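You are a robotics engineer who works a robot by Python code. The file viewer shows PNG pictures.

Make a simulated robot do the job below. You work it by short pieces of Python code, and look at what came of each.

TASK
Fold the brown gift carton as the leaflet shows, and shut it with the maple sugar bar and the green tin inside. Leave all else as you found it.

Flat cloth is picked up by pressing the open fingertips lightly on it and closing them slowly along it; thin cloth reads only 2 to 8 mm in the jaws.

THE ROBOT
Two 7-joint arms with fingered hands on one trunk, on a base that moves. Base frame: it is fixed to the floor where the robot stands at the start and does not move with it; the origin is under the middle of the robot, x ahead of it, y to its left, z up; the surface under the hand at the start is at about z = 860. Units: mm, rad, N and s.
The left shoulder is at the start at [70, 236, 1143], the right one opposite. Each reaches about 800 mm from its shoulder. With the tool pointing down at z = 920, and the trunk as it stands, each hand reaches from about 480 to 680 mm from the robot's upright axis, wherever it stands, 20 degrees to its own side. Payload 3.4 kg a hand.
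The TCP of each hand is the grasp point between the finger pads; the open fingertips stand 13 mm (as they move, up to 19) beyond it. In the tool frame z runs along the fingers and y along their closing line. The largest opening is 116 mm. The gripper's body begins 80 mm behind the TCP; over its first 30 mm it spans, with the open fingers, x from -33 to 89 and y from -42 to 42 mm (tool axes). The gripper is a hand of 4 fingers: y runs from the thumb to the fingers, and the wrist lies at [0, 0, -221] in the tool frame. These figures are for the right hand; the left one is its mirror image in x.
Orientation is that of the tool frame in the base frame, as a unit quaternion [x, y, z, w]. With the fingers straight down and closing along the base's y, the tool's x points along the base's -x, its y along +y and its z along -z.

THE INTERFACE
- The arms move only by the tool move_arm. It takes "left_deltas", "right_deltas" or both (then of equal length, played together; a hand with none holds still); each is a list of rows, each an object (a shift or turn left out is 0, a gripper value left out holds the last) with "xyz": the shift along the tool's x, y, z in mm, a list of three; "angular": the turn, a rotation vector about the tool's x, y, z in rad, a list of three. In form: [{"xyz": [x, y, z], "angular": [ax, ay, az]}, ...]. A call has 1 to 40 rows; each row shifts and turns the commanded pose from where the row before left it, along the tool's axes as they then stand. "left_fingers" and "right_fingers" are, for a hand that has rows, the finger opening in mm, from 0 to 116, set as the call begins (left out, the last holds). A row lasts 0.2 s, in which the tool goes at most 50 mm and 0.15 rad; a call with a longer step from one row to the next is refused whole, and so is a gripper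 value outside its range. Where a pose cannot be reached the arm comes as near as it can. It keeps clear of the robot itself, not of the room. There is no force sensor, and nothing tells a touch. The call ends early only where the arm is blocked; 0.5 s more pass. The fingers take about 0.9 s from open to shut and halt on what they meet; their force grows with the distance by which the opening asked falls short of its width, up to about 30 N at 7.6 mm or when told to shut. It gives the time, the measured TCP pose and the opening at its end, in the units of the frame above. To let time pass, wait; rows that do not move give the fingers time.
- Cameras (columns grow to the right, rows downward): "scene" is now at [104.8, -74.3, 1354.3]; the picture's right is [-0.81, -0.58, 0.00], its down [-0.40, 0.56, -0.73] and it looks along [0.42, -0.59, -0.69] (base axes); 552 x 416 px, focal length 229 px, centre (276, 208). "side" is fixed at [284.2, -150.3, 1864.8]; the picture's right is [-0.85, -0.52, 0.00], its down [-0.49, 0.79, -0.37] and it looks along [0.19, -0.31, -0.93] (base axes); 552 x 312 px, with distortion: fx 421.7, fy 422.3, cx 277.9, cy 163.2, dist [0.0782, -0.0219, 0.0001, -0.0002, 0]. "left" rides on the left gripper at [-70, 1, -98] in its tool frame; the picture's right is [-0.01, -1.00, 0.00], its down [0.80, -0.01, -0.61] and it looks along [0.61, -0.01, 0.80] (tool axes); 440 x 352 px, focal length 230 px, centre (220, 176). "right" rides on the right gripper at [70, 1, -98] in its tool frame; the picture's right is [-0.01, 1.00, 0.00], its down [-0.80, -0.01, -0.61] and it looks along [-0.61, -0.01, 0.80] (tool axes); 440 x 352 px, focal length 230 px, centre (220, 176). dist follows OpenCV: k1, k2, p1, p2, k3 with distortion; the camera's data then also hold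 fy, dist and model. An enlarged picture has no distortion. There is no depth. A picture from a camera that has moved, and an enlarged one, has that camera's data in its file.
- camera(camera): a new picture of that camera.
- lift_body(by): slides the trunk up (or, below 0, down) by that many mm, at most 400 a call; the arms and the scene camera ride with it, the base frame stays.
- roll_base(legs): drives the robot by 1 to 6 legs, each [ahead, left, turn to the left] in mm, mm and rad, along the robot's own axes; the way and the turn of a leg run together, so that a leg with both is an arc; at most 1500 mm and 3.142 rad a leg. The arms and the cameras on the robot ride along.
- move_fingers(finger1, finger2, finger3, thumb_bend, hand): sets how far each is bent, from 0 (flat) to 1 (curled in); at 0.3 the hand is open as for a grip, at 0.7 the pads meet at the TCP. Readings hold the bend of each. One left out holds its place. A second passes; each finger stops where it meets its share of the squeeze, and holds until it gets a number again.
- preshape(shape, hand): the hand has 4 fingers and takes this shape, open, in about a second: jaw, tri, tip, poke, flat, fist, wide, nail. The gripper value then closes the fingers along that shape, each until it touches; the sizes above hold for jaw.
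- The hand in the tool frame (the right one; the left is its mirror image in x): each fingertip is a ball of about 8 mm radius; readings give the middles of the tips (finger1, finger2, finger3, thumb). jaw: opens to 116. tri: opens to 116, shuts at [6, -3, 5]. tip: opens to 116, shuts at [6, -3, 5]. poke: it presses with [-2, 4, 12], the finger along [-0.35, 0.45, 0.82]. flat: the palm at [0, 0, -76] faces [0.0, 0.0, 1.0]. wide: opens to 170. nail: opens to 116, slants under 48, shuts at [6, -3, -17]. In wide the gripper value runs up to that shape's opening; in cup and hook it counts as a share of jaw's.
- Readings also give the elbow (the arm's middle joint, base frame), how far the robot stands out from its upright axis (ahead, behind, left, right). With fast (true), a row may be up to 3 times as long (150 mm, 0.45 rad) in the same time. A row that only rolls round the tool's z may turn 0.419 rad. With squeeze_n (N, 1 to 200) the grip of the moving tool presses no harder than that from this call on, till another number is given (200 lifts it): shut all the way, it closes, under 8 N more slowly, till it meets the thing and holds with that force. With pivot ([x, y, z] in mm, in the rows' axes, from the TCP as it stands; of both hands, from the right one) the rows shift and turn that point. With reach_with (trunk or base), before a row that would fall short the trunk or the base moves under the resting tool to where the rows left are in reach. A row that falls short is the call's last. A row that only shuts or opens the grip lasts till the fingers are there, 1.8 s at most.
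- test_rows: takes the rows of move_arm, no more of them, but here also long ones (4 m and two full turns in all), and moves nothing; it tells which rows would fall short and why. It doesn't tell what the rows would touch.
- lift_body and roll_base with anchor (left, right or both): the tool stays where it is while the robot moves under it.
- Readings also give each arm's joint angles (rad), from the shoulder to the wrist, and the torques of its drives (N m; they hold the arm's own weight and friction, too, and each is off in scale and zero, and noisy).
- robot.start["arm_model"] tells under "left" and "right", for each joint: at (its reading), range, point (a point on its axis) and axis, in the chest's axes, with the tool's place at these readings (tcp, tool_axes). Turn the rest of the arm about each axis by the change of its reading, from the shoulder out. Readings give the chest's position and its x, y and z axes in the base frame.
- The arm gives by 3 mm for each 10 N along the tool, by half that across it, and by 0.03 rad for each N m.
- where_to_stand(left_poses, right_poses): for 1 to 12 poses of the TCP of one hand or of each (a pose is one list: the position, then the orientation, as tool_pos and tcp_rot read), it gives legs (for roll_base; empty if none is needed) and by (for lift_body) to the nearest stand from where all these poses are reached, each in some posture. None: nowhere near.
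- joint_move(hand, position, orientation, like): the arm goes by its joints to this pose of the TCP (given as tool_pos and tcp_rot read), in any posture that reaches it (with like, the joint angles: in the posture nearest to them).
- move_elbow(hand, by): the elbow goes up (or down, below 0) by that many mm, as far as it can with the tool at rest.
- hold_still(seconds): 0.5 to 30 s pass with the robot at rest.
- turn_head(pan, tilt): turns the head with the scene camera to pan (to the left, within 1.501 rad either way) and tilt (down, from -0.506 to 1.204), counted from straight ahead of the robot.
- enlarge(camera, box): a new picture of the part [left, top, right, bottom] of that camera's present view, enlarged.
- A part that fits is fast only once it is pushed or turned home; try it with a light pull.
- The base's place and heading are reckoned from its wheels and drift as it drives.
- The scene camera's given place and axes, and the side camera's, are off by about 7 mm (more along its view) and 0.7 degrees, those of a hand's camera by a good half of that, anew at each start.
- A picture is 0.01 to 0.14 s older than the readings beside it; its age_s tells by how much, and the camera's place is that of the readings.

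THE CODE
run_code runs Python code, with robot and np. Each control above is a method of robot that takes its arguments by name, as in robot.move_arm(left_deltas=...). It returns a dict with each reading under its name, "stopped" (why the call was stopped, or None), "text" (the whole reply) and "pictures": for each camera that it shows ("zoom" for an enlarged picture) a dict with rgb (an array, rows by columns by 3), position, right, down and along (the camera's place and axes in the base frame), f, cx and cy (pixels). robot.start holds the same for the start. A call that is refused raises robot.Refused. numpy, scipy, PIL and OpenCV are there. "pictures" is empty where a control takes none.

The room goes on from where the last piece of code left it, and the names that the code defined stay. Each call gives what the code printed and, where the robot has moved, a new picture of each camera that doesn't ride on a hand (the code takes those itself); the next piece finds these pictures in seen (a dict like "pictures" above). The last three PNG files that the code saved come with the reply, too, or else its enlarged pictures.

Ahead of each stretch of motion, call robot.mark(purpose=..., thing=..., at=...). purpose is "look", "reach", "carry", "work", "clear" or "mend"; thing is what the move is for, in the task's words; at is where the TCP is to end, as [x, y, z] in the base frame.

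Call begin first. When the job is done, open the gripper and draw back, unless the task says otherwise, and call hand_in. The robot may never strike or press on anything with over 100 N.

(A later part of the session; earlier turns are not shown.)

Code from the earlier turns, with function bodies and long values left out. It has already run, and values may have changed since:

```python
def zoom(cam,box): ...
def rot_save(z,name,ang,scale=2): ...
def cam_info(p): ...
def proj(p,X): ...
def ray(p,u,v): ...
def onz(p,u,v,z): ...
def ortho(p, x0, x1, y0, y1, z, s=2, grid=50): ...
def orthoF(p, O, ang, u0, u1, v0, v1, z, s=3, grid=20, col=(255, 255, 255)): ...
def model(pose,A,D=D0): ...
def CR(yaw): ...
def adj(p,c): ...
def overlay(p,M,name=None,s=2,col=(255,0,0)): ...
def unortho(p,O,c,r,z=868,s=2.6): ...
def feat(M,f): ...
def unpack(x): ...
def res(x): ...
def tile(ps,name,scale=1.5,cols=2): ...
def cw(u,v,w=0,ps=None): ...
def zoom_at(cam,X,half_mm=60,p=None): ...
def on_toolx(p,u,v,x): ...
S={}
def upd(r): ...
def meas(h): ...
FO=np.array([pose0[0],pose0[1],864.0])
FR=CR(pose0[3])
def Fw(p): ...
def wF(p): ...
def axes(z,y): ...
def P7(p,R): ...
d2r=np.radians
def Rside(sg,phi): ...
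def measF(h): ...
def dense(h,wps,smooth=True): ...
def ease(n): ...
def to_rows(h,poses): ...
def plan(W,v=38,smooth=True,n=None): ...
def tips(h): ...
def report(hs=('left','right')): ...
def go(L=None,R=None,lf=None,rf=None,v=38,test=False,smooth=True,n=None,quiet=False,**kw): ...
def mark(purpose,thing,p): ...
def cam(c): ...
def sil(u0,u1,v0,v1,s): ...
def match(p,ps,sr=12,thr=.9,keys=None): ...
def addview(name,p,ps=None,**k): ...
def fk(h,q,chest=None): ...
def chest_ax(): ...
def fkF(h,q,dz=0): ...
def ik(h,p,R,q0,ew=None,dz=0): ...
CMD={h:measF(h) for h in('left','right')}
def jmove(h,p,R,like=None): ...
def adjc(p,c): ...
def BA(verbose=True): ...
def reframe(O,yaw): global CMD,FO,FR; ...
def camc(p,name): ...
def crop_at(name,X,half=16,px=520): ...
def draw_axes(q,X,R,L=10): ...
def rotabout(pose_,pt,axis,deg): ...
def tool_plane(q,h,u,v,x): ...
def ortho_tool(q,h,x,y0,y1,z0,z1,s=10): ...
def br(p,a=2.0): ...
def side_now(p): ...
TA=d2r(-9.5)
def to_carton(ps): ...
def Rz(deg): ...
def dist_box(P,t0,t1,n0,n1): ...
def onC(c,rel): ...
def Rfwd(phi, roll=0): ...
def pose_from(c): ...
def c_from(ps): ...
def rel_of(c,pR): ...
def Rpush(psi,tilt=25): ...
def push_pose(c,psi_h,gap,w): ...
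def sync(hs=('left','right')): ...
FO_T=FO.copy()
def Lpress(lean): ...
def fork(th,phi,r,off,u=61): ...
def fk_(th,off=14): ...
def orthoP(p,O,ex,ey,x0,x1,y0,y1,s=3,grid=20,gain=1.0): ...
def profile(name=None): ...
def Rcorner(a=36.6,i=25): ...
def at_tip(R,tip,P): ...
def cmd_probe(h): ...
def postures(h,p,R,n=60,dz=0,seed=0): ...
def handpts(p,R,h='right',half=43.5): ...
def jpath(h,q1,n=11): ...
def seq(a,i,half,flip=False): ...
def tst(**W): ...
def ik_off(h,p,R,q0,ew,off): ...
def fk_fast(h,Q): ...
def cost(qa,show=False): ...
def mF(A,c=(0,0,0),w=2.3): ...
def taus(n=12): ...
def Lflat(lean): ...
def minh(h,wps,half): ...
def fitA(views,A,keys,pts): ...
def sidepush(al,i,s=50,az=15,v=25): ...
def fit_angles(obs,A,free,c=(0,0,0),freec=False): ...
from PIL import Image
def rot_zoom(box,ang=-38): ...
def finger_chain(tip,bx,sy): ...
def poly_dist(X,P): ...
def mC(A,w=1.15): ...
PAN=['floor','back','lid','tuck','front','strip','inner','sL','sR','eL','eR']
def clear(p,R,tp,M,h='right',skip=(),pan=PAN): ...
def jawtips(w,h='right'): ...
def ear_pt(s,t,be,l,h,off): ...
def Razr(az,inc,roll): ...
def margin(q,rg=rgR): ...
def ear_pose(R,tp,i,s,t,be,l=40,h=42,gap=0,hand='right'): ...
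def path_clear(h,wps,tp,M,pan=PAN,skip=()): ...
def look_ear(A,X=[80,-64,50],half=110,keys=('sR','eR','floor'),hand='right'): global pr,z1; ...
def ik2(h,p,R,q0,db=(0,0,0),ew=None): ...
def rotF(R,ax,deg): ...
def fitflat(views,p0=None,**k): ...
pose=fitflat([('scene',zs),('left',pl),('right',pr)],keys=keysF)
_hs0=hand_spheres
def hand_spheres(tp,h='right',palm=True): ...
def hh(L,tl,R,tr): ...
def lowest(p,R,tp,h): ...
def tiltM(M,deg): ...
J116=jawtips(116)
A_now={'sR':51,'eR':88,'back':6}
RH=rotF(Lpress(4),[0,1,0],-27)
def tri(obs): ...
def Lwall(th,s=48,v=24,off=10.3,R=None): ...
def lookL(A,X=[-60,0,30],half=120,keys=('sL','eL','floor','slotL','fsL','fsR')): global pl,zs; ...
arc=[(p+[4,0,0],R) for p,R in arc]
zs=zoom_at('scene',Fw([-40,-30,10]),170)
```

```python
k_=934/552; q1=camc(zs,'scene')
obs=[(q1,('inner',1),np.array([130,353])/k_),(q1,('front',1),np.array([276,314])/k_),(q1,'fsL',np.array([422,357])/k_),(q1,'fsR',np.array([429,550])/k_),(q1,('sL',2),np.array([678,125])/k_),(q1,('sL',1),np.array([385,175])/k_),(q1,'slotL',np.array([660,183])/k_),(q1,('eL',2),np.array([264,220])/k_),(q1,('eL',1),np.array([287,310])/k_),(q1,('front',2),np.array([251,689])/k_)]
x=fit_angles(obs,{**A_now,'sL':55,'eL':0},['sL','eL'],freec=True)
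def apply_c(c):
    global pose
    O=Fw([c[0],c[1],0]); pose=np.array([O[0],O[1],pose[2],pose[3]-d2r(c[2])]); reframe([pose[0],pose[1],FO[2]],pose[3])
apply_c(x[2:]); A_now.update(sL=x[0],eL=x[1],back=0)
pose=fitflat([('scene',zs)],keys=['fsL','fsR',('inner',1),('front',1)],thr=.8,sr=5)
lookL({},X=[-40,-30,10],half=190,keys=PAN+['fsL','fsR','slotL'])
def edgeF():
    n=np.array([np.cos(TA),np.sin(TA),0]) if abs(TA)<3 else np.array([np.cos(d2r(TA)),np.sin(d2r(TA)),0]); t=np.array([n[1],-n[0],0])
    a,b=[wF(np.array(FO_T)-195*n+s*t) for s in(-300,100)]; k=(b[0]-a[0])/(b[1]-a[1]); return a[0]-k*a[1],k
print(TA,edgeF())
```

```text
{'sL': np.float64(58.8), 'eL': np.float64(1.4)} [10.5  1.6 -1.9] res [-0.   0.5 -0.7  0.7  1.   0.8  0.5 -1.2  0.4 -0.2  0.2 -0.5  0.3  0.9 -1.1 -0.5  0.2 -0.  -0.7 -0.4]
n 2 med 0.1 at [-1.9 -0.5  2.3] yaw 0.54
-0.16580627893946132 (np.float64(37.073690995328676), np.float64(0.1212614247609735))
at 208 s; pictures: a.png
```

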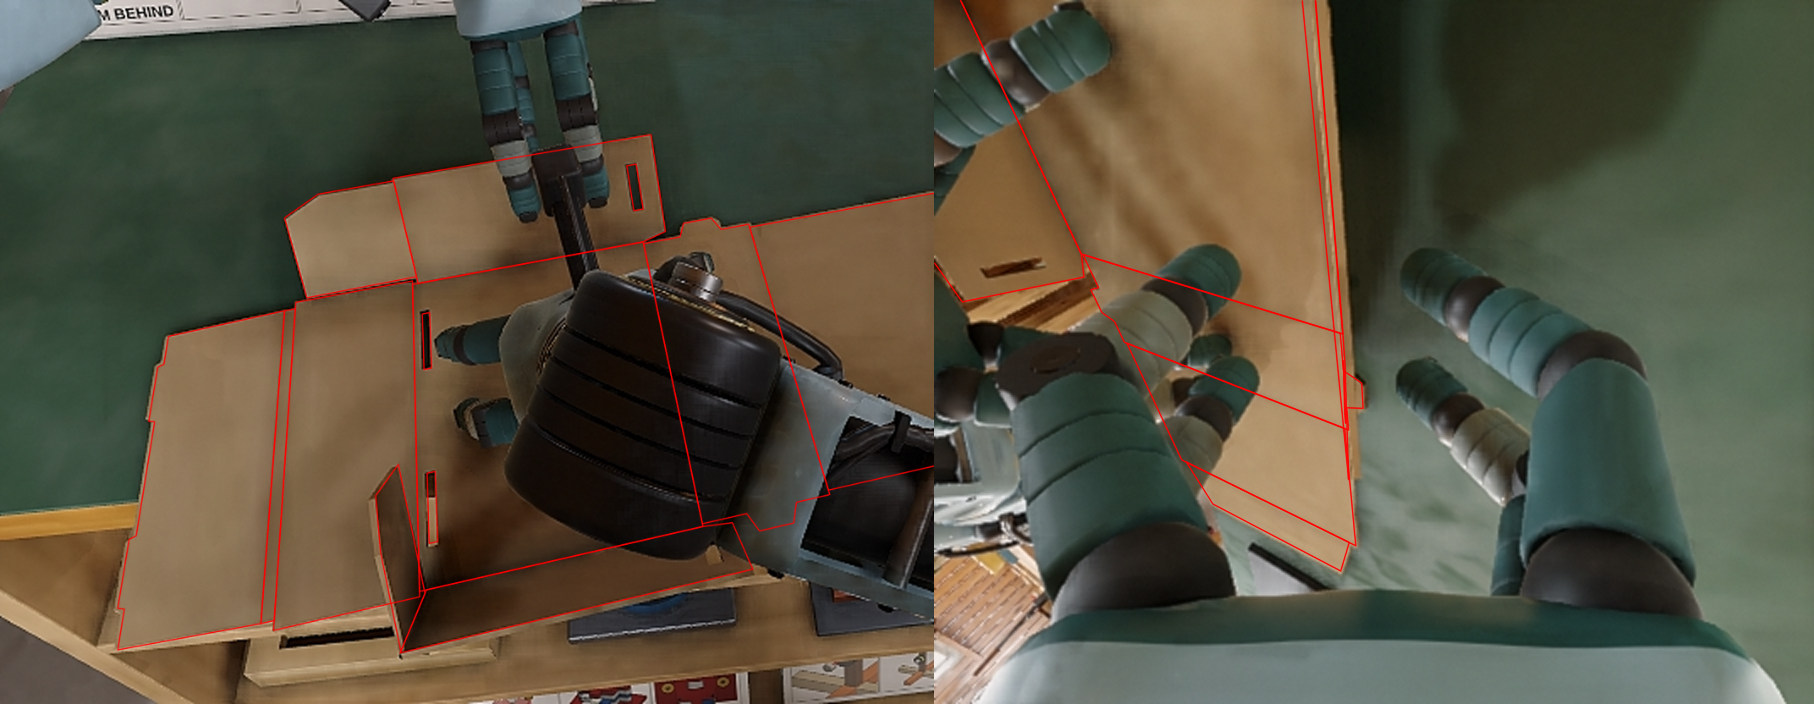

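```python
pose=np.array([FO[0],FO[1],pose[2],np.arctan2(FR[1,1],FR[0,1])])
TL=np.array([[-19,44,5],[19,44,5],[19,-14.5,5],[-19,-14.5,5.]])
def RLt(tilt,lean=4): return rotF(Lpress(lean),[0,1,0],-tilt)
stages=[(0,59,16,7,36,50),(0,59,16,-1,36,50),(25,68,18,-1,38,48),(55,74,22,-1,40,44),(85,66,26,-1.5,40,42),(108,62,29,-1.5,42,42),(128,59,30,-1,42,42)]
earL=[]; q=np.array(S['left_joint angles'])
for be,t,tilt,gap,l,h in stages:
    R=RLt(tilt,6); a=ear_pose(R,TL,1,-1,t,be,l=l,h=h,gap=gap,hand='left'); earL.append(a); q,e,el=ik('left',*a,q)
    print(be,a[0].round(0),(a[0]+TL@R.T)[1:3].round(0).tolist(),clear(*a,TL,mC({'sL':t,'eL':be}),'left',pan=['sL','eL']),lowest(*a,TL,'left'),hh(a,TL,measF('right'),J116),round(e,1),q.round(2))
R=RLt(31,4); J2L=jawtips(14,'left'); a4=ear_pose(R,J2L,1,-1,57,163,gap=-1,l=36,h=40,hand='left'); print(a4[0].round(1),(a4[0]+np.array(J2L)@R.T).round(0).tolist(),clear(*a4,J2L,mC({'sL':57,'eL':163}),'left',pan=['sL','eL']),ik('left',*a4,q)[:2])
p0=CMD['left'][0]
wl=[(p0+[-6,-25,22],RLt(25)),(np.array([-170,-80,62.]),RLt(20,5)),(earL[0][0]+[-3,4,14],earL[0][1]),earL[0]]
print(path_clear('left',wl,TL,mC(A_now))); print(tst(L=wl+earL[1:]))
```

```text
0 [-178. -119.   21.] [[-135.0, -100.0, 30.0], [-191.0, -100.0, 14.0]] {'sL': (32.0, '2d0.6'), 'eL': (7.0, '2d0.6')} (2.3, 'Td0.0') (112.3, '2d0.0', 'Td0.0') 0.0 [ 1.46  0.74 -1.56  1.18 -1.37  1.64  0.69]
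0 [-170. -119.   26.] [[-127.0, -100.0, 35.0], [-183.0, -100.0, 19.0]] {'sL': (29.2, '2d0.4'), 'eL': (-0.9, '2d0.4')} (7.1, 'Td0.0') (105.4, '2d0.0', 'Td0.0') 0.0 [ 1.47  0.77 -1.56  1.24 -1.36  1.64  0.72]
25 [-143. -123.   37.] [[-100.0, -103.0, 47.0], [-155.0, -103.0, 29.0]] {'sL': (30.8, '2d0.0'), 'eL': (-1.0, '2d0.4')} (17.6, 'Td0.0') (86.1, '2d0.0', 'Td0.0') 0.0 [ 1.48  0.85 -1.55  1.38 -1.33  1.67  0.79]
55 [-114. -114.   37.] [[-72.0, -94.0, 51.0], [-126.0, -94.0, 29.0]] {'sL': (31.9, '2d0.0'), 'eL': (-0.4, '2d0.4')} (17.4, 'Td0.0') (60.6, '2d0.0', 'Td0.0') 0.0 [ 1.47  0.87 -1.55  1.46 -1.28  1.69  0.85]
85 [-109.  -96.   39.] [[-68.0, -76.0, 55.0], [-120.0, -76.0, 30.0]] {'sL': (14.0, '3d0.0'), 'eL': (0.0, '2d0.0')} (18.2, 'Td0.0') (47.2, '2d0.0', 'Td0.0') 0.0 [ 1.46  0.79 -1.55  1.38 -1.23  1.73  0.87]
108 [-108.  -79.   40.] [[-68.0, -59.0, 58.0], [-119.0, -59.0, 30.0]] {'sL': (6.6, '3d0.0'), 'eL': (0.0, '2d0.0')} (18.5, 'Td0.0') (40.6, '2d0.0', 'Td0.0') 0.0 [ 1.45  0.72 -1.55  1.3  -1.2   1.76  0.87]
128 [-114.  -64.   38.] [[-75.0, -45.0, 57.0], [-125.0, -45.0, 28.0]] {'sL': (10.6, '3d0.0'), 'eL': (0.0, '2d0.0')} (16.4, 'Td0.0') (42.4, '2d0.0', 'Td0.0') 0.0 [ 1.45  0.65 -1.55  1.21 -1.19  1.77  0.86]
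[-106.7  -51.2   40.6] [[-91.0, -70.0, 43.0], [-92.0, -32.0, 45.0], [-118.0, -32.0, 30.0], [-116.0, -70.0, 27.0]] {'sL': (1.6, '3d0.0'), 'eL': (0.0, '2d0.0')} (array([ 1.456,  0.602, -1.557,  1.206, -1.186,  1.795,  0.893]), np.float64(2.901233315723236e-05))
[('sL', 12.0, '3d0.0'), ('sL', 11.3, 'Td0.0'), ('sL', 21.1, '1d0.0'), ('eL', 11.1, '1d0.0'), ('eL', 8.2, '1d0.0'), ('eL', 8.7, '2d0.0'), ('eL', 10.3, '2d0.3'), ('eL', 7.6, '2d0.6')]
every row is in reach
at 208 s; pictures: scene, side
```

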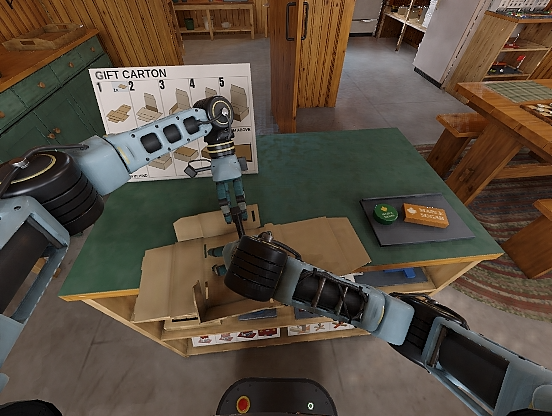

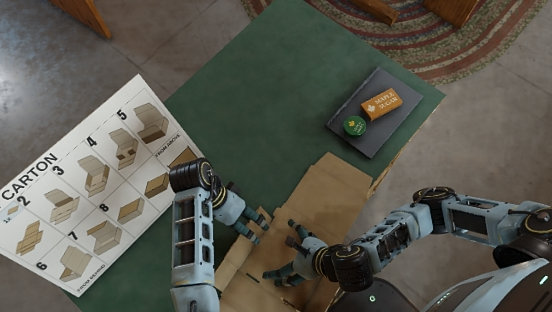

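```python
pre=(earL[0][0]+[0,0,6],earL[0][1]); wl=[(p0+[-6,-25,22],RLt(25)),(np.array([-172,-80,62.]),RLt(20,5)),pre]
print(path_clear('left',wl,TL,mC(A_now))[-4:])
mark('reach','left ear of the carton',pre[0]); go(L=wl,v=34,quiet=True)
mark('work','left ear of the carton',earL[-1][0]); go(L=earL[1:],v=18)
lookL({'sL':60,'eL':128},X=[-80,-50,40],half=100)
```

```text
[('eL', 9.3, '1d0.0'), ('eL', 7.2, '2d0.0'), ('eL', 7.7, '2d0.1'), ('eL', 7.6, '2d0.4')]
t 212.7 10 rows
left pos [-113.8  -64.    38.3] err [0.5 0.4 0.6] rot [0.14 0.16 0.02] w 42.9 bend [0.45, 0.48, 0.66, 0.66] elbow [   5. -286.  258.]
   tips [[-72.7, -82.5, 54.7], [-77.5, -45.0, 58.0], [-124.4, -44.1, 29.4], [-121.9, -82.3, 25.7]]
   q [1.436, 0.658, -1.534, 1.23, -1.203, 1.768, 0.862] tau [10.78, -0.38, 9.46, -0.41, 0.48, 0.06, 0.06]
at 213 s; pictures: scene, side, a.png
```

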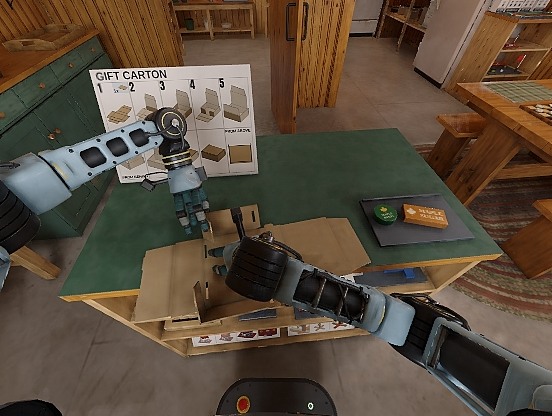

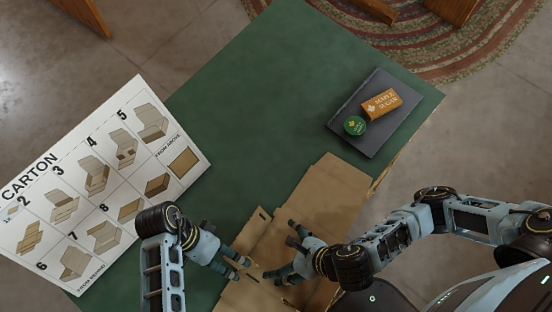

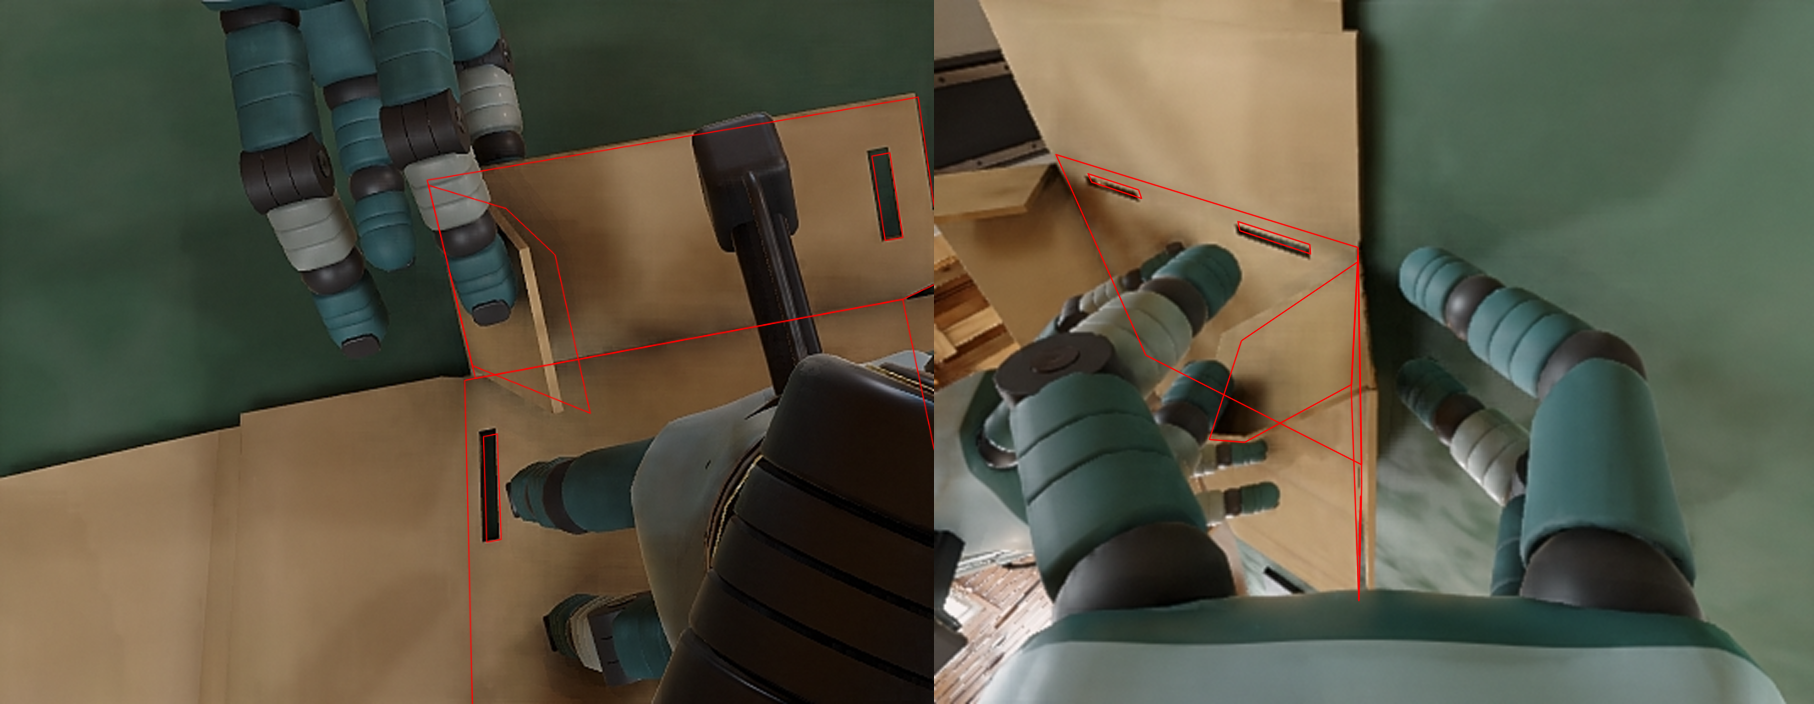

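```python
mark('work','left ear of the carton',a4[0])
go(L=[(earL[-1][0]+[1,9,0],earL[-1][1])],n=2,quiet=True)
go(L=[a4],n=4,lf=14,squeeze_n=12); print(S['left_fingertips'])
lookL({'sL':57,'eL':172},X=[-80,-50,40],half=100)
```

```text
t 215.2 4 rows
left pos [-107.1  -51.5   41.8] err [-0.5 -0.3  1.2] rot [0.24 0.06 0.03] w 17.8 bend [0.7, 0.54, 0.74, 0.82] elbow [   2. -272.  259.]
   tips [[-98.1, -70.1, 45.7], [-78.3, -32.2, 54.2], [-110.6, -32.3, 41.4], [-108.8, -69.8, 39.1]]
   q [1.442, 0.616, -1.539, 1.223, -1.196, 1.794, 0.895] tau [11.08, 0.01, 9.87, -0.52, 0.56, 0.49, 0.04]
[[-18.6, 9.8, 0.0], [19.0, 31.1, 5.6], [19.3, -3.2, 0.0], [-18.4, -2.8, 0.1]]
at 217 s; pictures: scene, side, a.png
```

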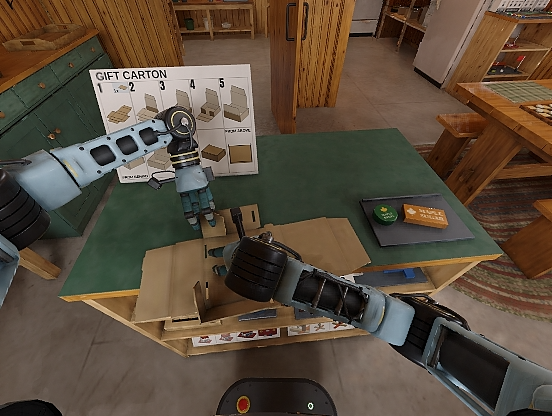

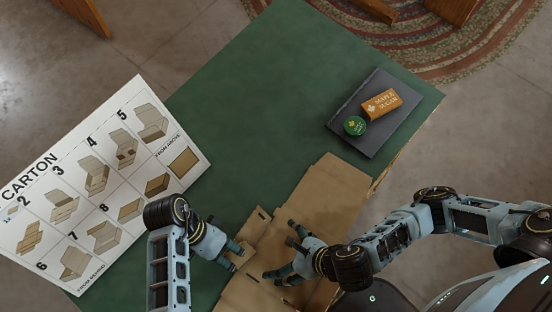

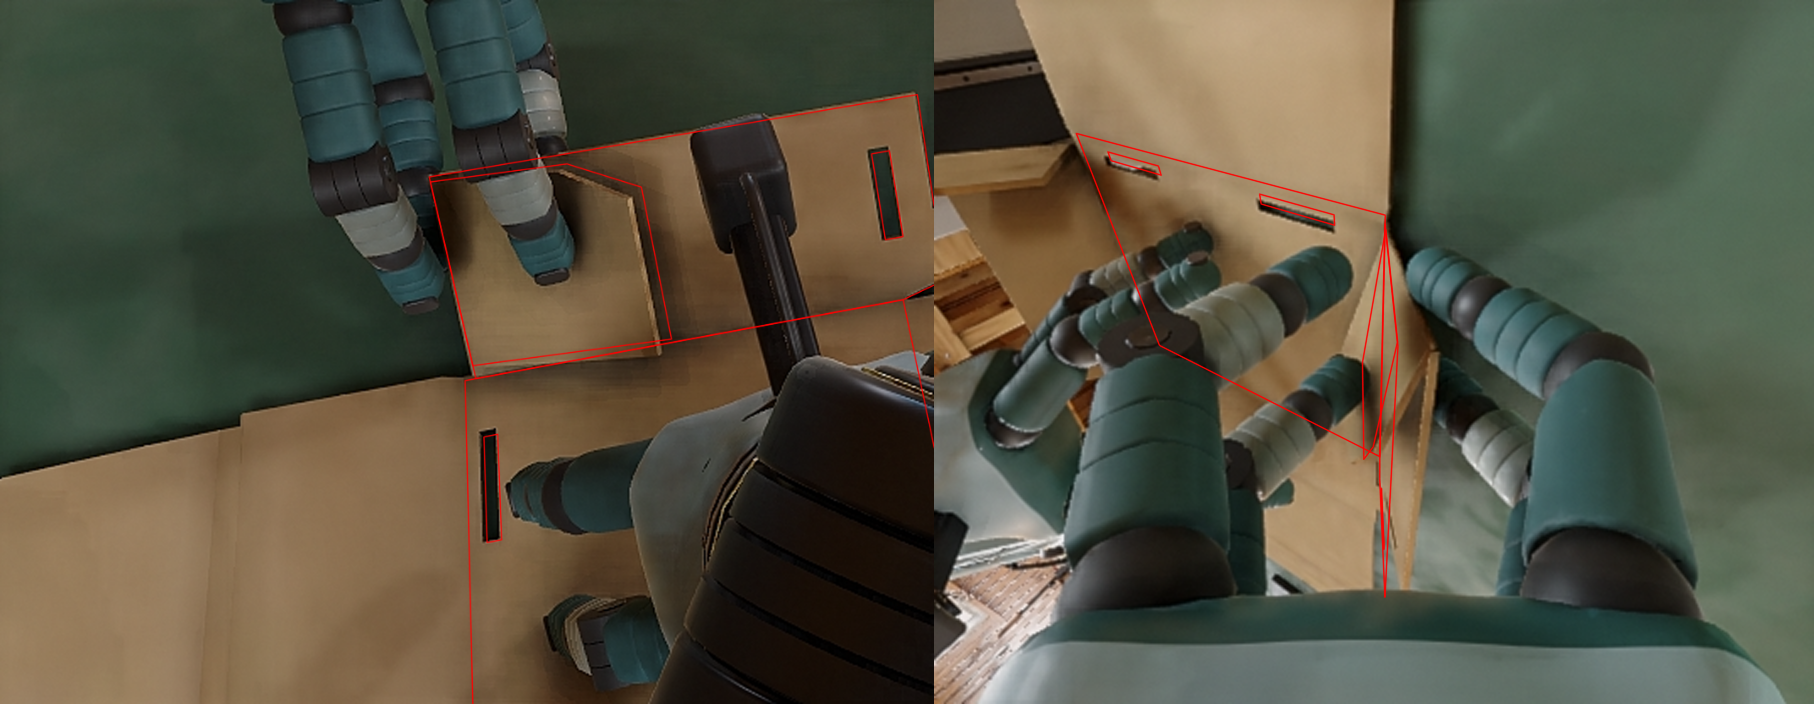

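```python
mark('work','left ear of the carton',a4[0])
go(L=[(a4[0]+[-2,1,-1],a4[1])],n=2,lf=2,squeeze_n=22); print(S['left_fingertips'])
lookL({'sL':57,'eL':172},X=[-80,-50,40],half=100)
```

```text
t 218.1 2 rows
left pos [-107.4  -50.4   39.9] err [ 1.3 -0.2  0.3] rot [ 0.27 -0.11 -0.05] w 4.1 bend [0.71, 0.69, 0.7, 0.72] elbow [   0. -273.  256.]
   tips [[-101.1, -68.8, 38.3], [-98.0, -30.8, 43.7], [-114.6, -30.9, 35.1], [-110.0, -69.2, 32.9]]
   q [1.44, 0.607, -1.541, 1.208, -1.197, 1.794, 0.888] tau [11.07, -0.56, 9.94, -0.11, 0.53, -0.03, -0.02]
[[-18.7, 4.6, 3.3], [19.5, 9.9, 3.0], [19.4, -8.7, 1.8], [-19.1, -5.8, 3.3]]
at 218 s; pictures: scene, side, a.png
```

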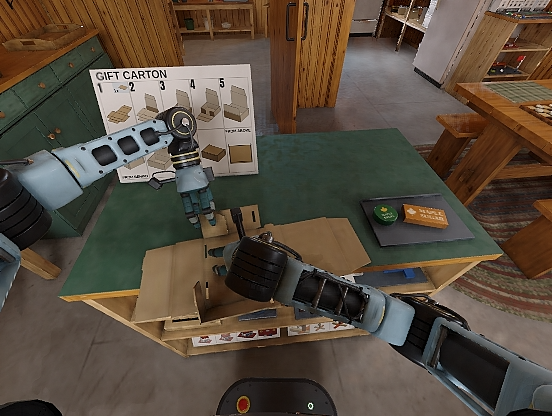

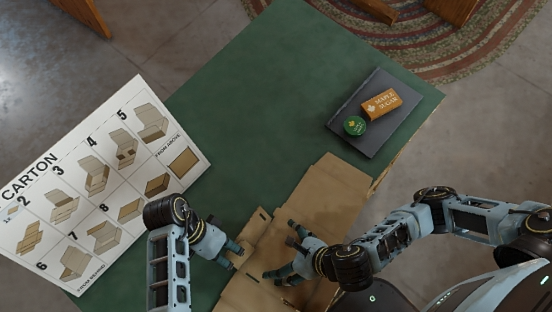

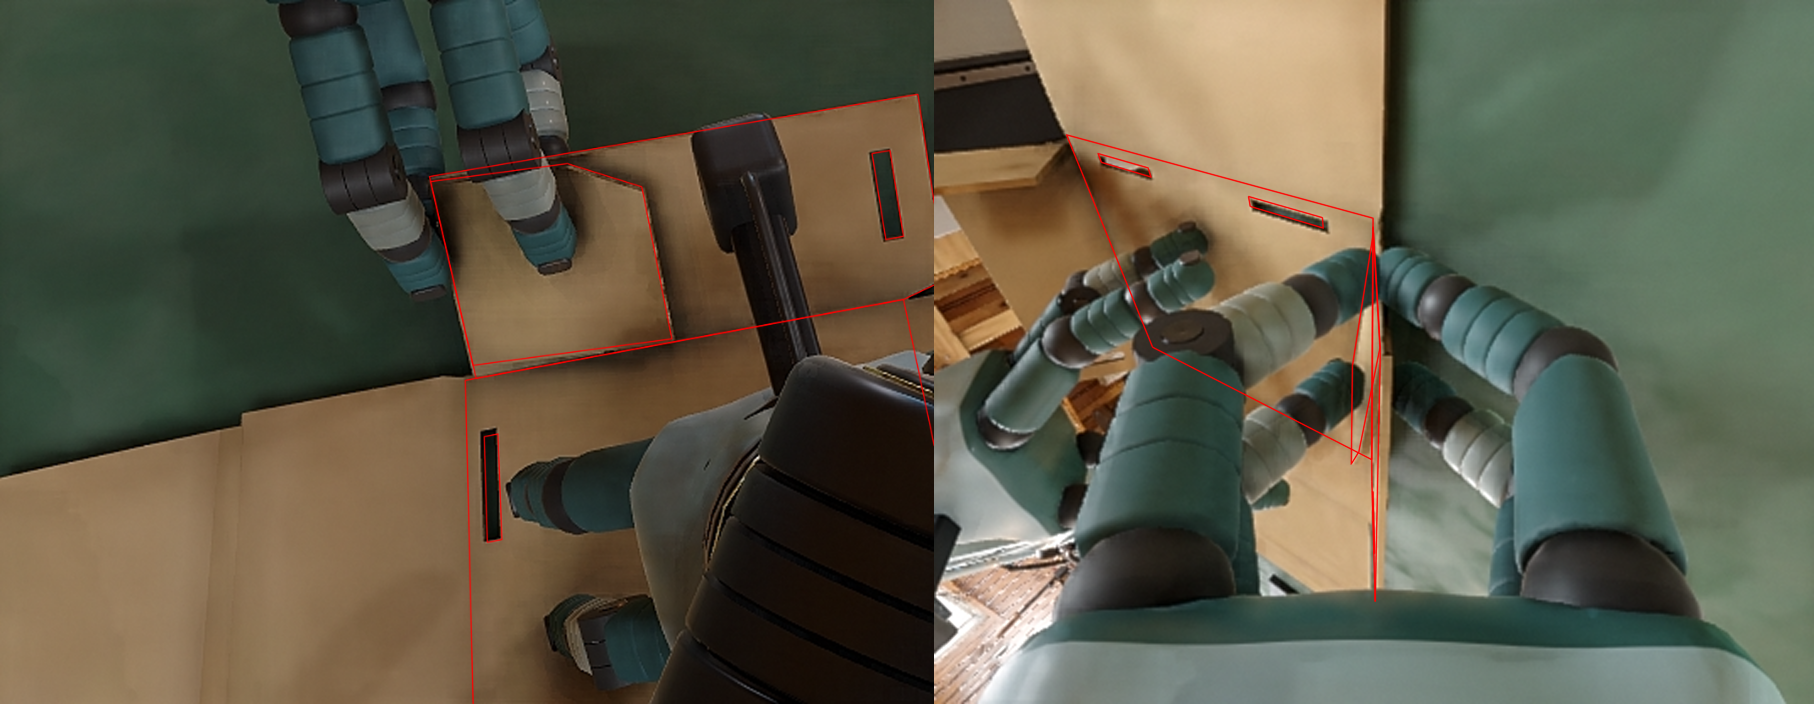

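```python
ims=[]
for (uu,vv) in((-55,-190),(-80,-134),(-65,-64),(55,-190),(80,-134),(65,-64)):
    z=zoom_at('scene',Fw([uu,vv,2.3]),34); ims.append(orthoP(camc(z,'scene'),[0,0,2.3],[0,1,0],[-1,0,0],vv-22,vv+22,-uu-28,-uu+28,13,5,1.6))
Image.fromarray(np.vstack([np.hstack(ims[:3]),np.hstack(ims[3:])])).save('a.png')
```

```text
at 218 s; pictures: a.png
```

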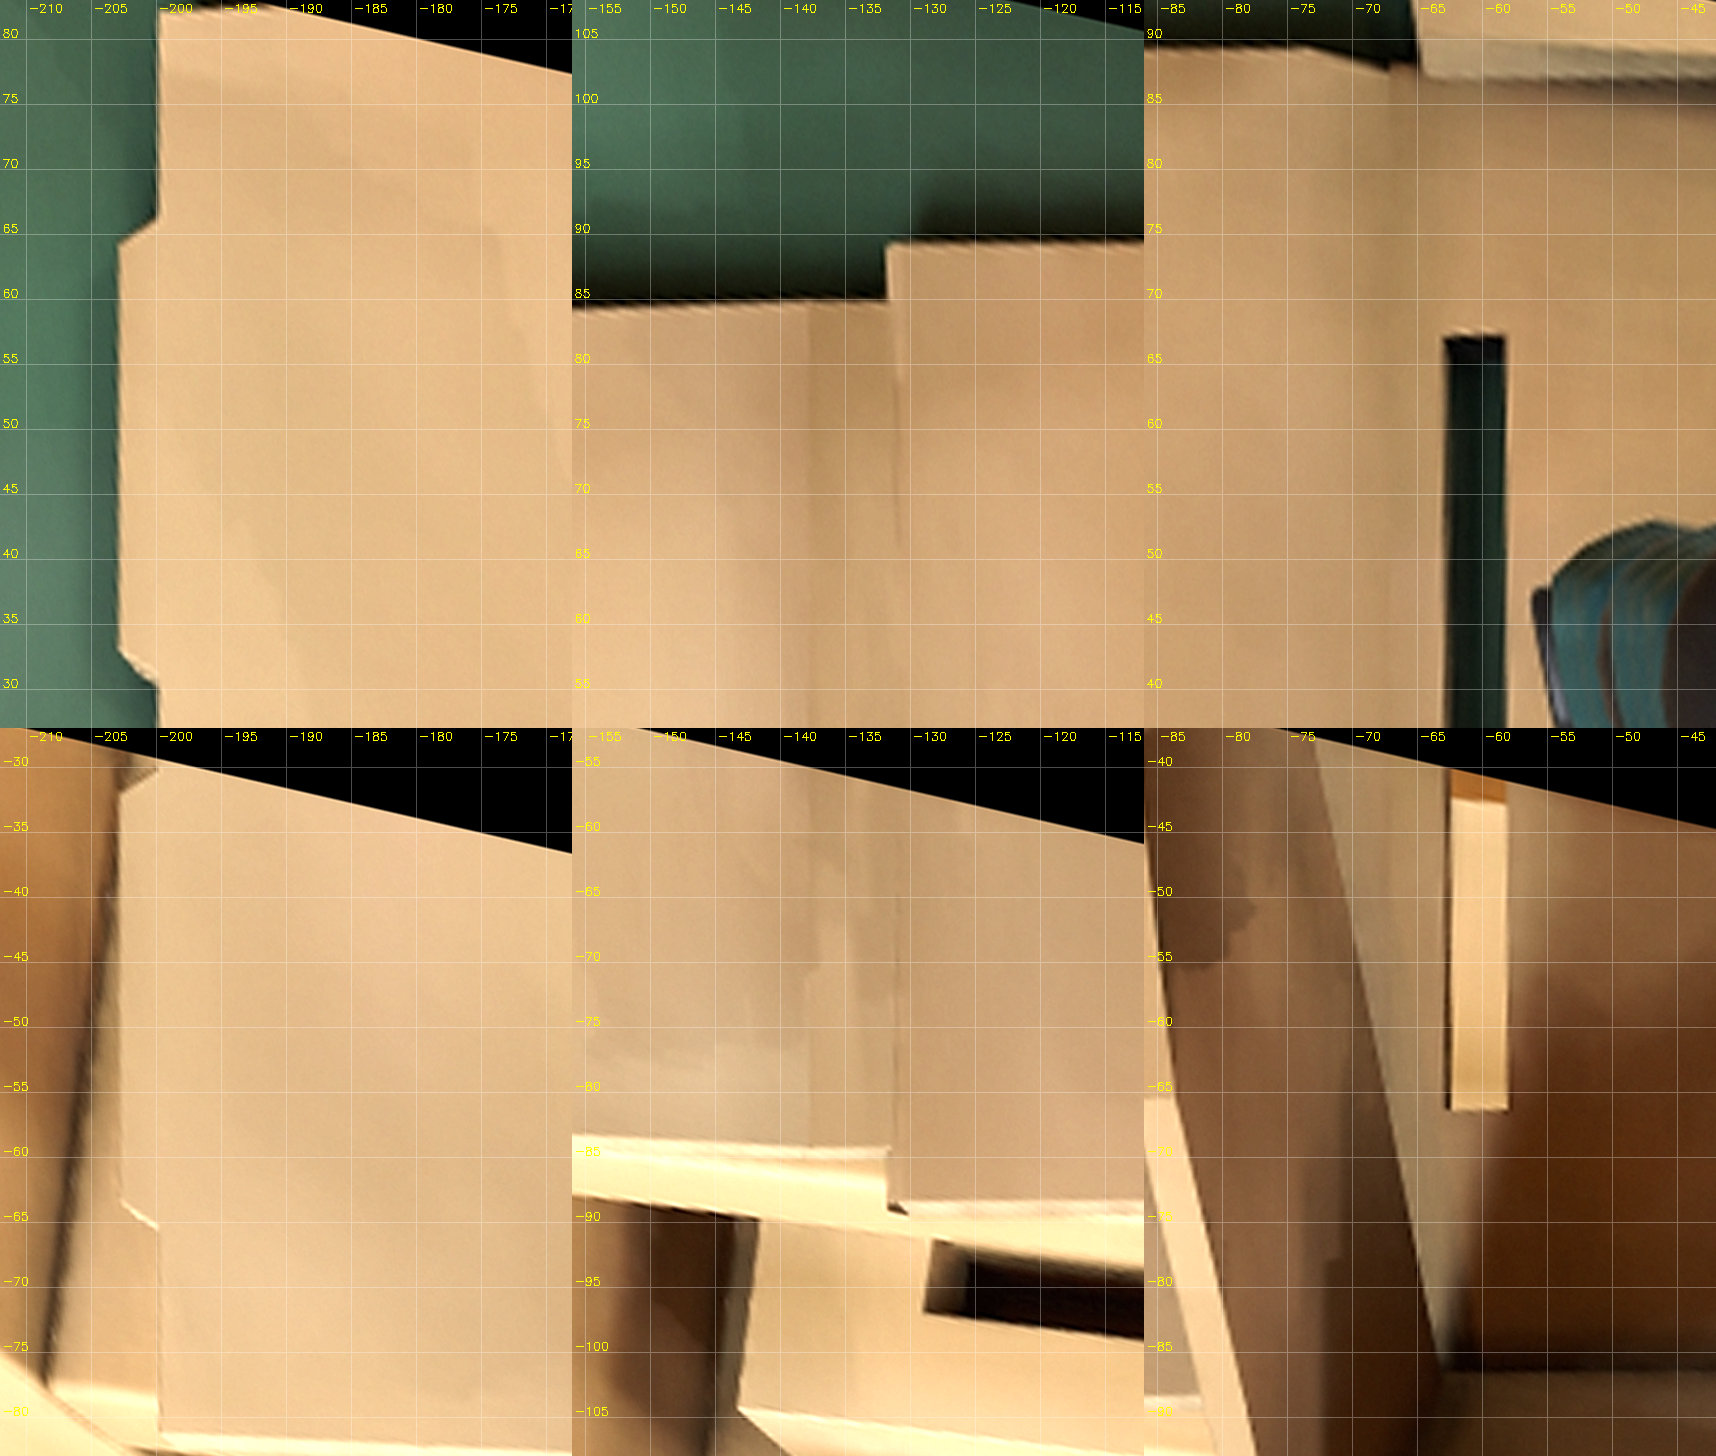

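```python
def jac(h,q,tip):
    q=np.array(q,float); P,R,_=fkF(h,q); p0=P+R@tip; J=[]
    for i in range(7):
        dq=q.copy(); dq[i]+=1e-4; P,R,_=fkF(h,dq); J.append((P+R@tip-p0)/1e-4/1000)
    return np.array(J)
def force(h,q,tau,tau0,tip):
    J=jac(h,q,np.array(tip,float)); d=np.array(tau)-np.array(tau0); W=np.array([1,1,1,1.5,4,4,4.])
    F=np.linalg.lstsq(J*W[:,None],d*W,rcond=None)[0]; return F.round(1),(J@F-d).round(1)
print('L at stop',force('left',[1.497,0.517,-1.524,1.41,-1.21,1.716,1.134],[0.91,-3.23,-0.79,3.42,2.26,0.59,0.2],[11.0,-0.5,10.0,-0.8,0.42,0.33,0],[0,-14,5]))
print('L 110',force('left',[1.492,0.492,-1.524,1.339,-1.197,1.73,1.094],[9.68,-0.99,9.29,0.44,1.09,0.84,0.05],[11.0,-0.5,9.8,-0.8,0.42,0.33,0],[0,-14,5]))
print('R press',force('right',[0.569,0.101,-1.166,2.084,0.077,-1.756,2.461],[3.28,0.28,0.96,-0.64,0.42,-0.46,-0.05],[6.5,-3.4,3.0,3.3,-0.5,0.33,-0.05],[-19,0,5]))
report(['right'])
print('R now',force('right',S['right_joint angles'],S['right_joint torques'],[6.5,-3.4,3.0,3.3,-0.5,0.33,-0.05],[-19,0,5]))
```

```text
L at stop (array([ 16.6,   2.1, -21.8]), array([-1.9, -1.6,  3.1, -0. , -0.3,  0.2, -0.2]))
L 110 (array([ 4.3, -0.7, -0.6]), array([ 0.1, -0.3, -0.1, -0.2,  0. ,  0. , -0. ]))
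R press (array([ -2. ,  -0. , -12.7]), array([-0.2, -0.2,  0. , -0. , -0. , -0. , -0. ]))
right pos [-13.9  28.6  25.3] err [ 3.4 -1.3  6.9] rot [-0.01 -0.04  0.07] w 115.9 bend [0.3, 0.3, 0.3, 0.28] elbow [223. 300.  60.]
   tips [[-41.1, 90.8, 33.2], [-10.8, 96.0, 9.5], [7.0, -34.9, 9.5], [-21.5, -39.1, 32.8]]
   q [0.567, 0.105, -1.169, 2.08, 0.075, -1.751, 2.461] tau [4.07, -0.13, 0.57, -0.87, 0.43, -0.25, -0.02]
R now (array([ -2.9,  -0.9, -13. ]), array([-0.9, -0.1,  0.4,  0.1, -0.1,  0. , -0. ]))
at 218 s; pictures: none, as the robot has not moved
```

```python
ims=[]
for h,cn in(('left','scene'),('left','side'),('right','scene')):
    P,R=measF(h); z=zoom_at(cn,Fw(P+R@np.array([0,0,-140.])),170); q=camc(z,'scene') if cn=='scene' else side_now(z)
    if h=='left': ims.append(orthoP(q,P,R[:,0],-R[:,2],-110,110,-20,290,3,20,1.5))
    else: ims.append(orthoP(q,P,R[:,1],-R[:,2],-110,110,-20,290,3,20,1.5))
Image.fromarray(np.hstack(ims)).save('a.png')
for h in('left','right'):
    _,_,pts=fkF(h,np.array(S[h+'_joint angles'])); print(h,np.array(pts).round(0).tolist())
```

```text
left [[282.0, -136.0, 286.0], [266.0, -202.0, 286.0], [190.0, -232.0, 277.0], [3.0, -275.0, 256.0], [-83.0, -222.0, 246.0], [-221.0, -70.0, 230.0], [-193.0, -66.0, 183.0]]
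right [[360.0, 193.0, 287.0], [376.0, 258.0, 287.0], [335.0, 276.0, 218.0], [223.0, 297.0, 62.0], [177.0, 213.0, 93.0], [121.0, 45.0, 200.0], [88.0, 41.0, 157.0]]
at 218 s; pictures: a.png
```

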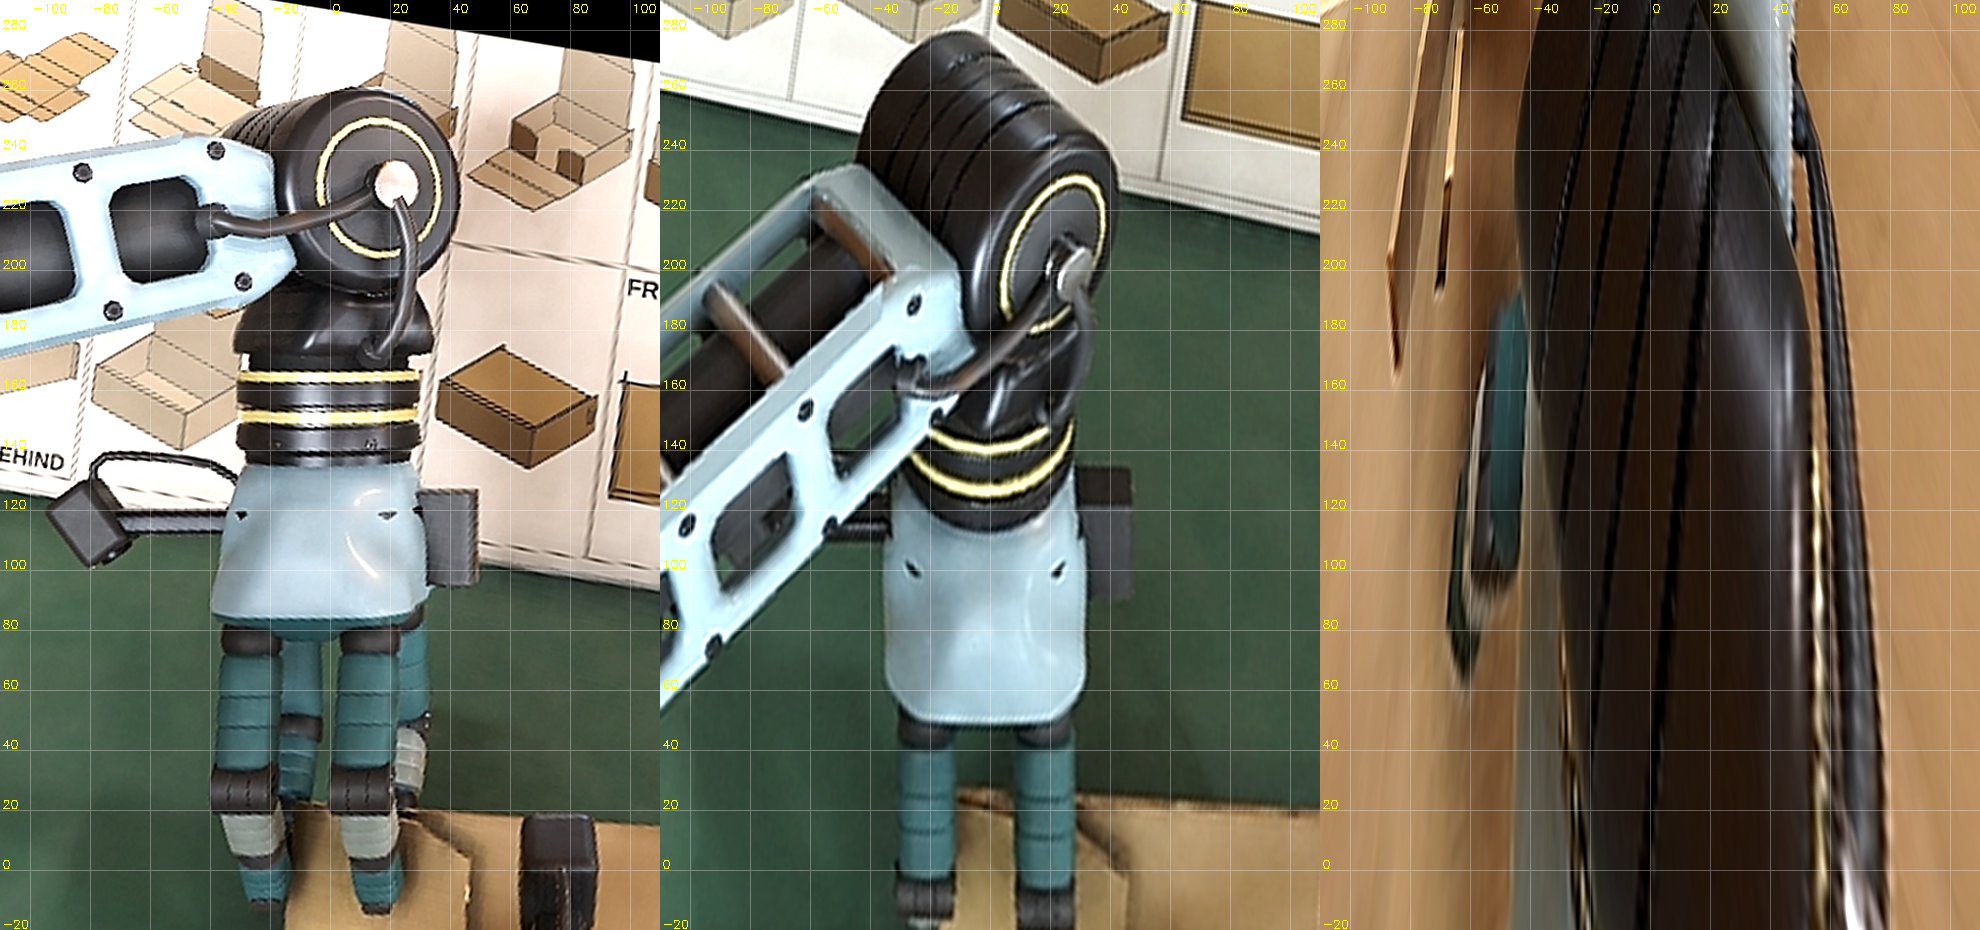

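```python
def hand_spheres(tp,h='right',palm=True):
    P,r,lab=_hs0(tp,h,False); sx=1 if h=='right' else -1; P=list(P); r=list(r)
    for x in(-19,0,19):
        for y in(-27,0,27):
            P.append([x,y,-91]); r.append(15); lab.append('palm'); P.append([x*.9,y*.85,-115]); r.append(15); lab.append('palm')
    for z,rr in((-145,32),(-170,33),(-195,36),(-223,46)): P.append([0,0,z]); r.append(rr); lab.append('wrist')
    for x,z,rr in((79,-113,16),(60,-116,8),(45,-116,8),(60,-133,7)): P.append([sx*x,0,z]); r.append(rr); lab.append('cam')
    for z in(-103,-119): P.append([-sx*38,0,z]); r.append(11); lab.append('block')
    return np.array(P,float),np.array(r,float),lab
def tipy(b): return np.interp(b,[.3,.45,.53,.66,.7],[66,44,33,14.5,8])
def bendy(y): return float(np.interp(y,[8,14.5,33,44,66],[.7,.66,.53,.45,.3]))
def tipsb(b1,b2,b3,bt,h='right'):
    sx=1 if h=='right' else -1; return np.array([[19*sx,tipy(b1),5],[-19*sx,tipy(b2),5],[-19*sx,-tipy(b3),5],[19*sx,-tipy(bt),5]])
def RLhold(psi,la,lf=0): return rotF(rotF(rotF(Lpress(0),[0,1,0],la),[1,0,0],lf),[0,0,1],psi)
def Lhold(psi,la,c,lf=0):
    R=RLhold(psi,la,lf); T=tipsb(.3,.3,.3,.3,'left'); p=np.array([c[0],c[1],10.3])-R@(T[0]+T[1])/2
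    p[2]+=10.3-min((p+T@R.T)[:2,2]); return p,R
def hookA(f,tot): return {'front':f,'strip':tot/2,'inner':tot/2}
Mbox=mC({'back':90,'sL':90,'sR':90,'eL':90,'eR':90})
sweep=[mC({**hookA(f,97)}) for f in range(35,91,5)]+[mC(hookA(90,t)) for t in(110,130,150)]
def Rfork(i=69,az=0,pitch=0): return rotF(Rcorner(az,i),[1,0,0],pitch)
RF=Rfork(69,0,5); TR=tipsb(.33,.33,.3,.3)
Rposes=[at_tip(RF,TR[3],[60,-135,40]),at_tip(RF,TR[3],[60,-77,60]),at_tip(RF,TR[3],[60,-77,30])]
for psi in(0,15,25,35):
  for la in(14,19):
    for cv in(32,38,44):
        # near pair placed so that the open far tip holds the wall at about 68 deg
        p,R=Lhold(psi,la,[0,cv]); T=tipsb(.3,.3,.3,.3,'left'); tt=p+T@R.T; cu=-116-max(tt[2:,0]); p=p+[cu,0,0]
        b=.3
        while clear(p,R,tipsb(.3,.3,b,b,'left'),Mbox,'left',pan=['sL'])['sL'][0]>0 and b<.7: b+=.005
        T=tipsb(.3,.3,b,b,'left'); c=clear(p,R,T,Mbox,'left',pan=['back','lid','eL','sL'])
        sw=min((clear(p,R,T,M,'left',pan=['inner'])['inner'] for M in sweep),key=lambda x:x[0])
        print(psi,la,cv,'cu',round(cu),'b',round(b,2),c,'sweep',sw,'R',min((hh((p,R),T,r_,TR) for r_ in Rposes),key=lambda x:x[0]))
```

```text
0 14 32 cu 12 b 0.44 {'back': (4.7, '2p0.2'), 'lid': (-9.0, 'block'), 'eL': (64.5, 'cam'), 'sL': (-0.2, '3d0.6')} sweep (3.7, '1p0.2') R (24.1, 'wrist', 'cam')
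0 14 38 cu 12 b 0.44 {'back': (-1.3, '2p0.2'), 'lid': (-6.3, 'palm'), 'eL': (66.0, 'cam'), 'sL': (-0.2, '3d0.6')} sweep (9.6, '1p0.2') R (28.0, 'wrist', 'cam')
0 14 44 cu 12 b 0.44 {'back': (-7.3, '2p0.2'), 'lid': (-12.3, 'palm'), 'eL': (67.8, 'cam'), 'sL': (-0.2, '3d0.6')} sweep (15.6, '1p0.2') R (32.1, '2d0.7', '1d0.0')
0 19 32 cu 9 b 0.43 {'back': (4.7, '2p0.2'), 'lid': (-9.0, 'block'), 'eL': (67.7, 'Td0.4'), 'sL': (-0.3, '3d0.4')} sweep (3.7, '1p0.2') R (16.7, 'wrist', 'cam')
0 19 38 cu 9 b 0.43 {'back': (-1.3, '2p0.2'), 'lid': (-6.3, 'palm'), 'eL': (70.9, 'cam'), 'sL': (-0.3, '3d0.4')} sweep (9.6, '1p0.2') R (21.0, 'wrist', 'cam')
0 19 44 cu 9 b 0.43 {'back': (-7.3, '2p0.2'), 'lid': (-12.3, 'palm'), 'eL': (72.6, 'cam'), 'sL': (-0.3, '3d0.4')} sweep (15.6, '1p0.2') R (25.5, 'wrist', 'cam')
15 14 32 cu 3 b 0.45 {'back': (5.8, '2p0.2'), 'lid': (-5.2, 'block'), 'eL': (40.8, 'Td0.6'), 'sL': (-0.3, 'Td0.6')} sweep (3.8, 'Td0.6') R (27.5, 'wrist', 'cam')
15 14 38 cu 3 b 0.45 {'back': (-0.2, '2p0.2'), 'lid': (-11.2, 'block'), 'eL': (46.7, 'Td0.6'), 'sL': (-0.3, 'Td0.6')} sweep (4.1, 'Td0.6') R (31.2, 'wrist', 'cam')
15 14 44 cu 3 b 0.45 {'back': (-6.2, '2p0.2'), 'lid': (-8.1, 'block'), 'eL': (52.6, 'Td0.6'), 'sL': (-0.3, 'Td0.6')} sweep (4.4, 'Td0.6') R (33.7, 'cam', 'cam')
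15 19 32 cu 0 b 0.44 {'back': (4.6, '2p0.2'), 'lid': (-8.3, 'block'), 'eL': (41.8, 'Td0.4'), 'sL': (-0.0, 'Td0.4')} sweep (3.8, 'Td0.6') R (22.4, 'wrist', 'cam')
15 19 38 cu 0 b 0.44 {'back': (-1.4, '2p0.2'), 'lid': (-11.3, 'block'), 'eL': (47.7, 'Td0.4'), 'sL': (-0.0, 'Td0.4')} sweep (4.7, 'Td0.4') R (25.2, 'cam', 'cam')
15 19 44 cu 0 b 0.44 {'back': (-7.4, '2p0.2'), 'lid': (-10.2, 'palm'), 'eL': (53.6, 'Td0.4'), 'sL': (-0.0, 'Td0.4')} sweep (5.2, 'Td0.4') R (24.9, 'cam', 'cam')
25 14 32 cu -8 b 0.46 {'back': (6.9, '2d1.0'), 'lid': (2.6, 'block'), 'eL': (25.2, 'Td0.6'), 'sL': (0.0, 'Td0.0')} sweep (0.7, 'Tp0.2') R (33.0, 'wrist', 'cam')
25 14 38 cu -8 b 0.46 {'back': (0.9, '2d1.0'), 'lid': (-3.4, 'block'), 'eL': (31.0, 'Td0.6'), 'sL': (0.0, 'Td0.0')} sweep (1.7, 'Tp0.2') R (32.5, 'cam', 'cam')
25 14 44 cu -8 b 0.46 {'back': (-5.1, '2d1.0'), 'lid': (-9.4, 'block'), 'eL': (36.9, 'Td0.6'), 'sL': (0.0, 'Td0.0')} sweep (3.9, 'Tp0.2') R (30.4, 'cam', 'cam')
25 19 32 cu -11 b 0.45 {'back': (5.2, '2d1.0'), 'lid': (-2.5, 'block'), 'eL': (26.8, 'Td0.4'), 'sL': (-0.0, 'Td0.4')} sweep (3.4, 'Td0.7') R (25.4, 'cam', 'cam')
25 19 38 cu -11 b 0.45 {'back': (-0.8, '2d1.0'), 'lid': (-8.5, 'block'), 'eL': (32.6, 'Td0.4'), 'sL': (-0.0, 'Td0.4')} sweep (3.5, 'Td0.7') R (23.4, 'cam', 'cam')
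25 19 44 cu -11 b 0.45 {'back': (-6.8, '2d1.0'), 'lid': (-12.0, 'block'), 'eL': (38.5, 'Td0.4'), 'sL': (-0.0, 'Td0.4')} sweep (3.9, 'Td0.6') R (21.4, 'cam', 'cam')
35 14 32 cu -22 b 0.48 {'back': (8.4, '2d1.0'), 'lid': (9.2, '2p0.2'), 'eL': (12.9, 'Td0.6'), 'sL': (-0.2, 'Td0.0')} sweep (-1.5, 'Tp0.3') R (33.7, 'cam', 'cam')
35 14 38 cu -22 b 0.48 {'back': (2.4, '2d1.0'), 'lid': (3.2, '2p0.2'), 'eL': (18.4, 'Td0.6'), 'sL': (-0.2, 'Td0.0')} sweep (0.0, 'Tp0.3') R (31.1, 'cam', 'cam')
35 14 44 cu -22 b 0.48 {'back': (-3.6, '2d1.0'), 'lid': (-2.7, '2p0.2'), 'eL': (24.0, 'Td0.7'), 'sL': (-0.2, 'Td0.0')} sweep (1.6, 'Tp0.2') R (29.0, 'cam', 'cam')
35 19 32 cu -25 b 0.48 {'back': (6.1, '2d1.0'), 'lid': (4.2, 'block'), 'eL': (15.0, 'Td0.4'), 'sL': (-0.2, 'Td0.4')} sweep (1.8, 'Tp0.2') R (24.3, 'cam', 'cam')
35 19 38 cu -25 b 0.48 {'back': (0.1, '2d1.0'), 'lid': (-1.8, 'block'), 'eL': (20.7, 'Td0.4'), 'sL': (-0.2, 'Td0.4')} sweep (3.0, 'Td0.4') R (22.0, 'cam', 'cam')
35 19 44 cu -25 b 0.48 {'back': (-5.9, '2d1.0'), 'lid': (-7.8, 'block'), 'eL': (26.4, 'Td0.4'), 'sL': (-0.2, 'Td0.4')} sweep (3.2, 'Td0.4') R (20.4, 'cam', 'cam')
at 218 s; pictures: none, as the robot has not moved
```

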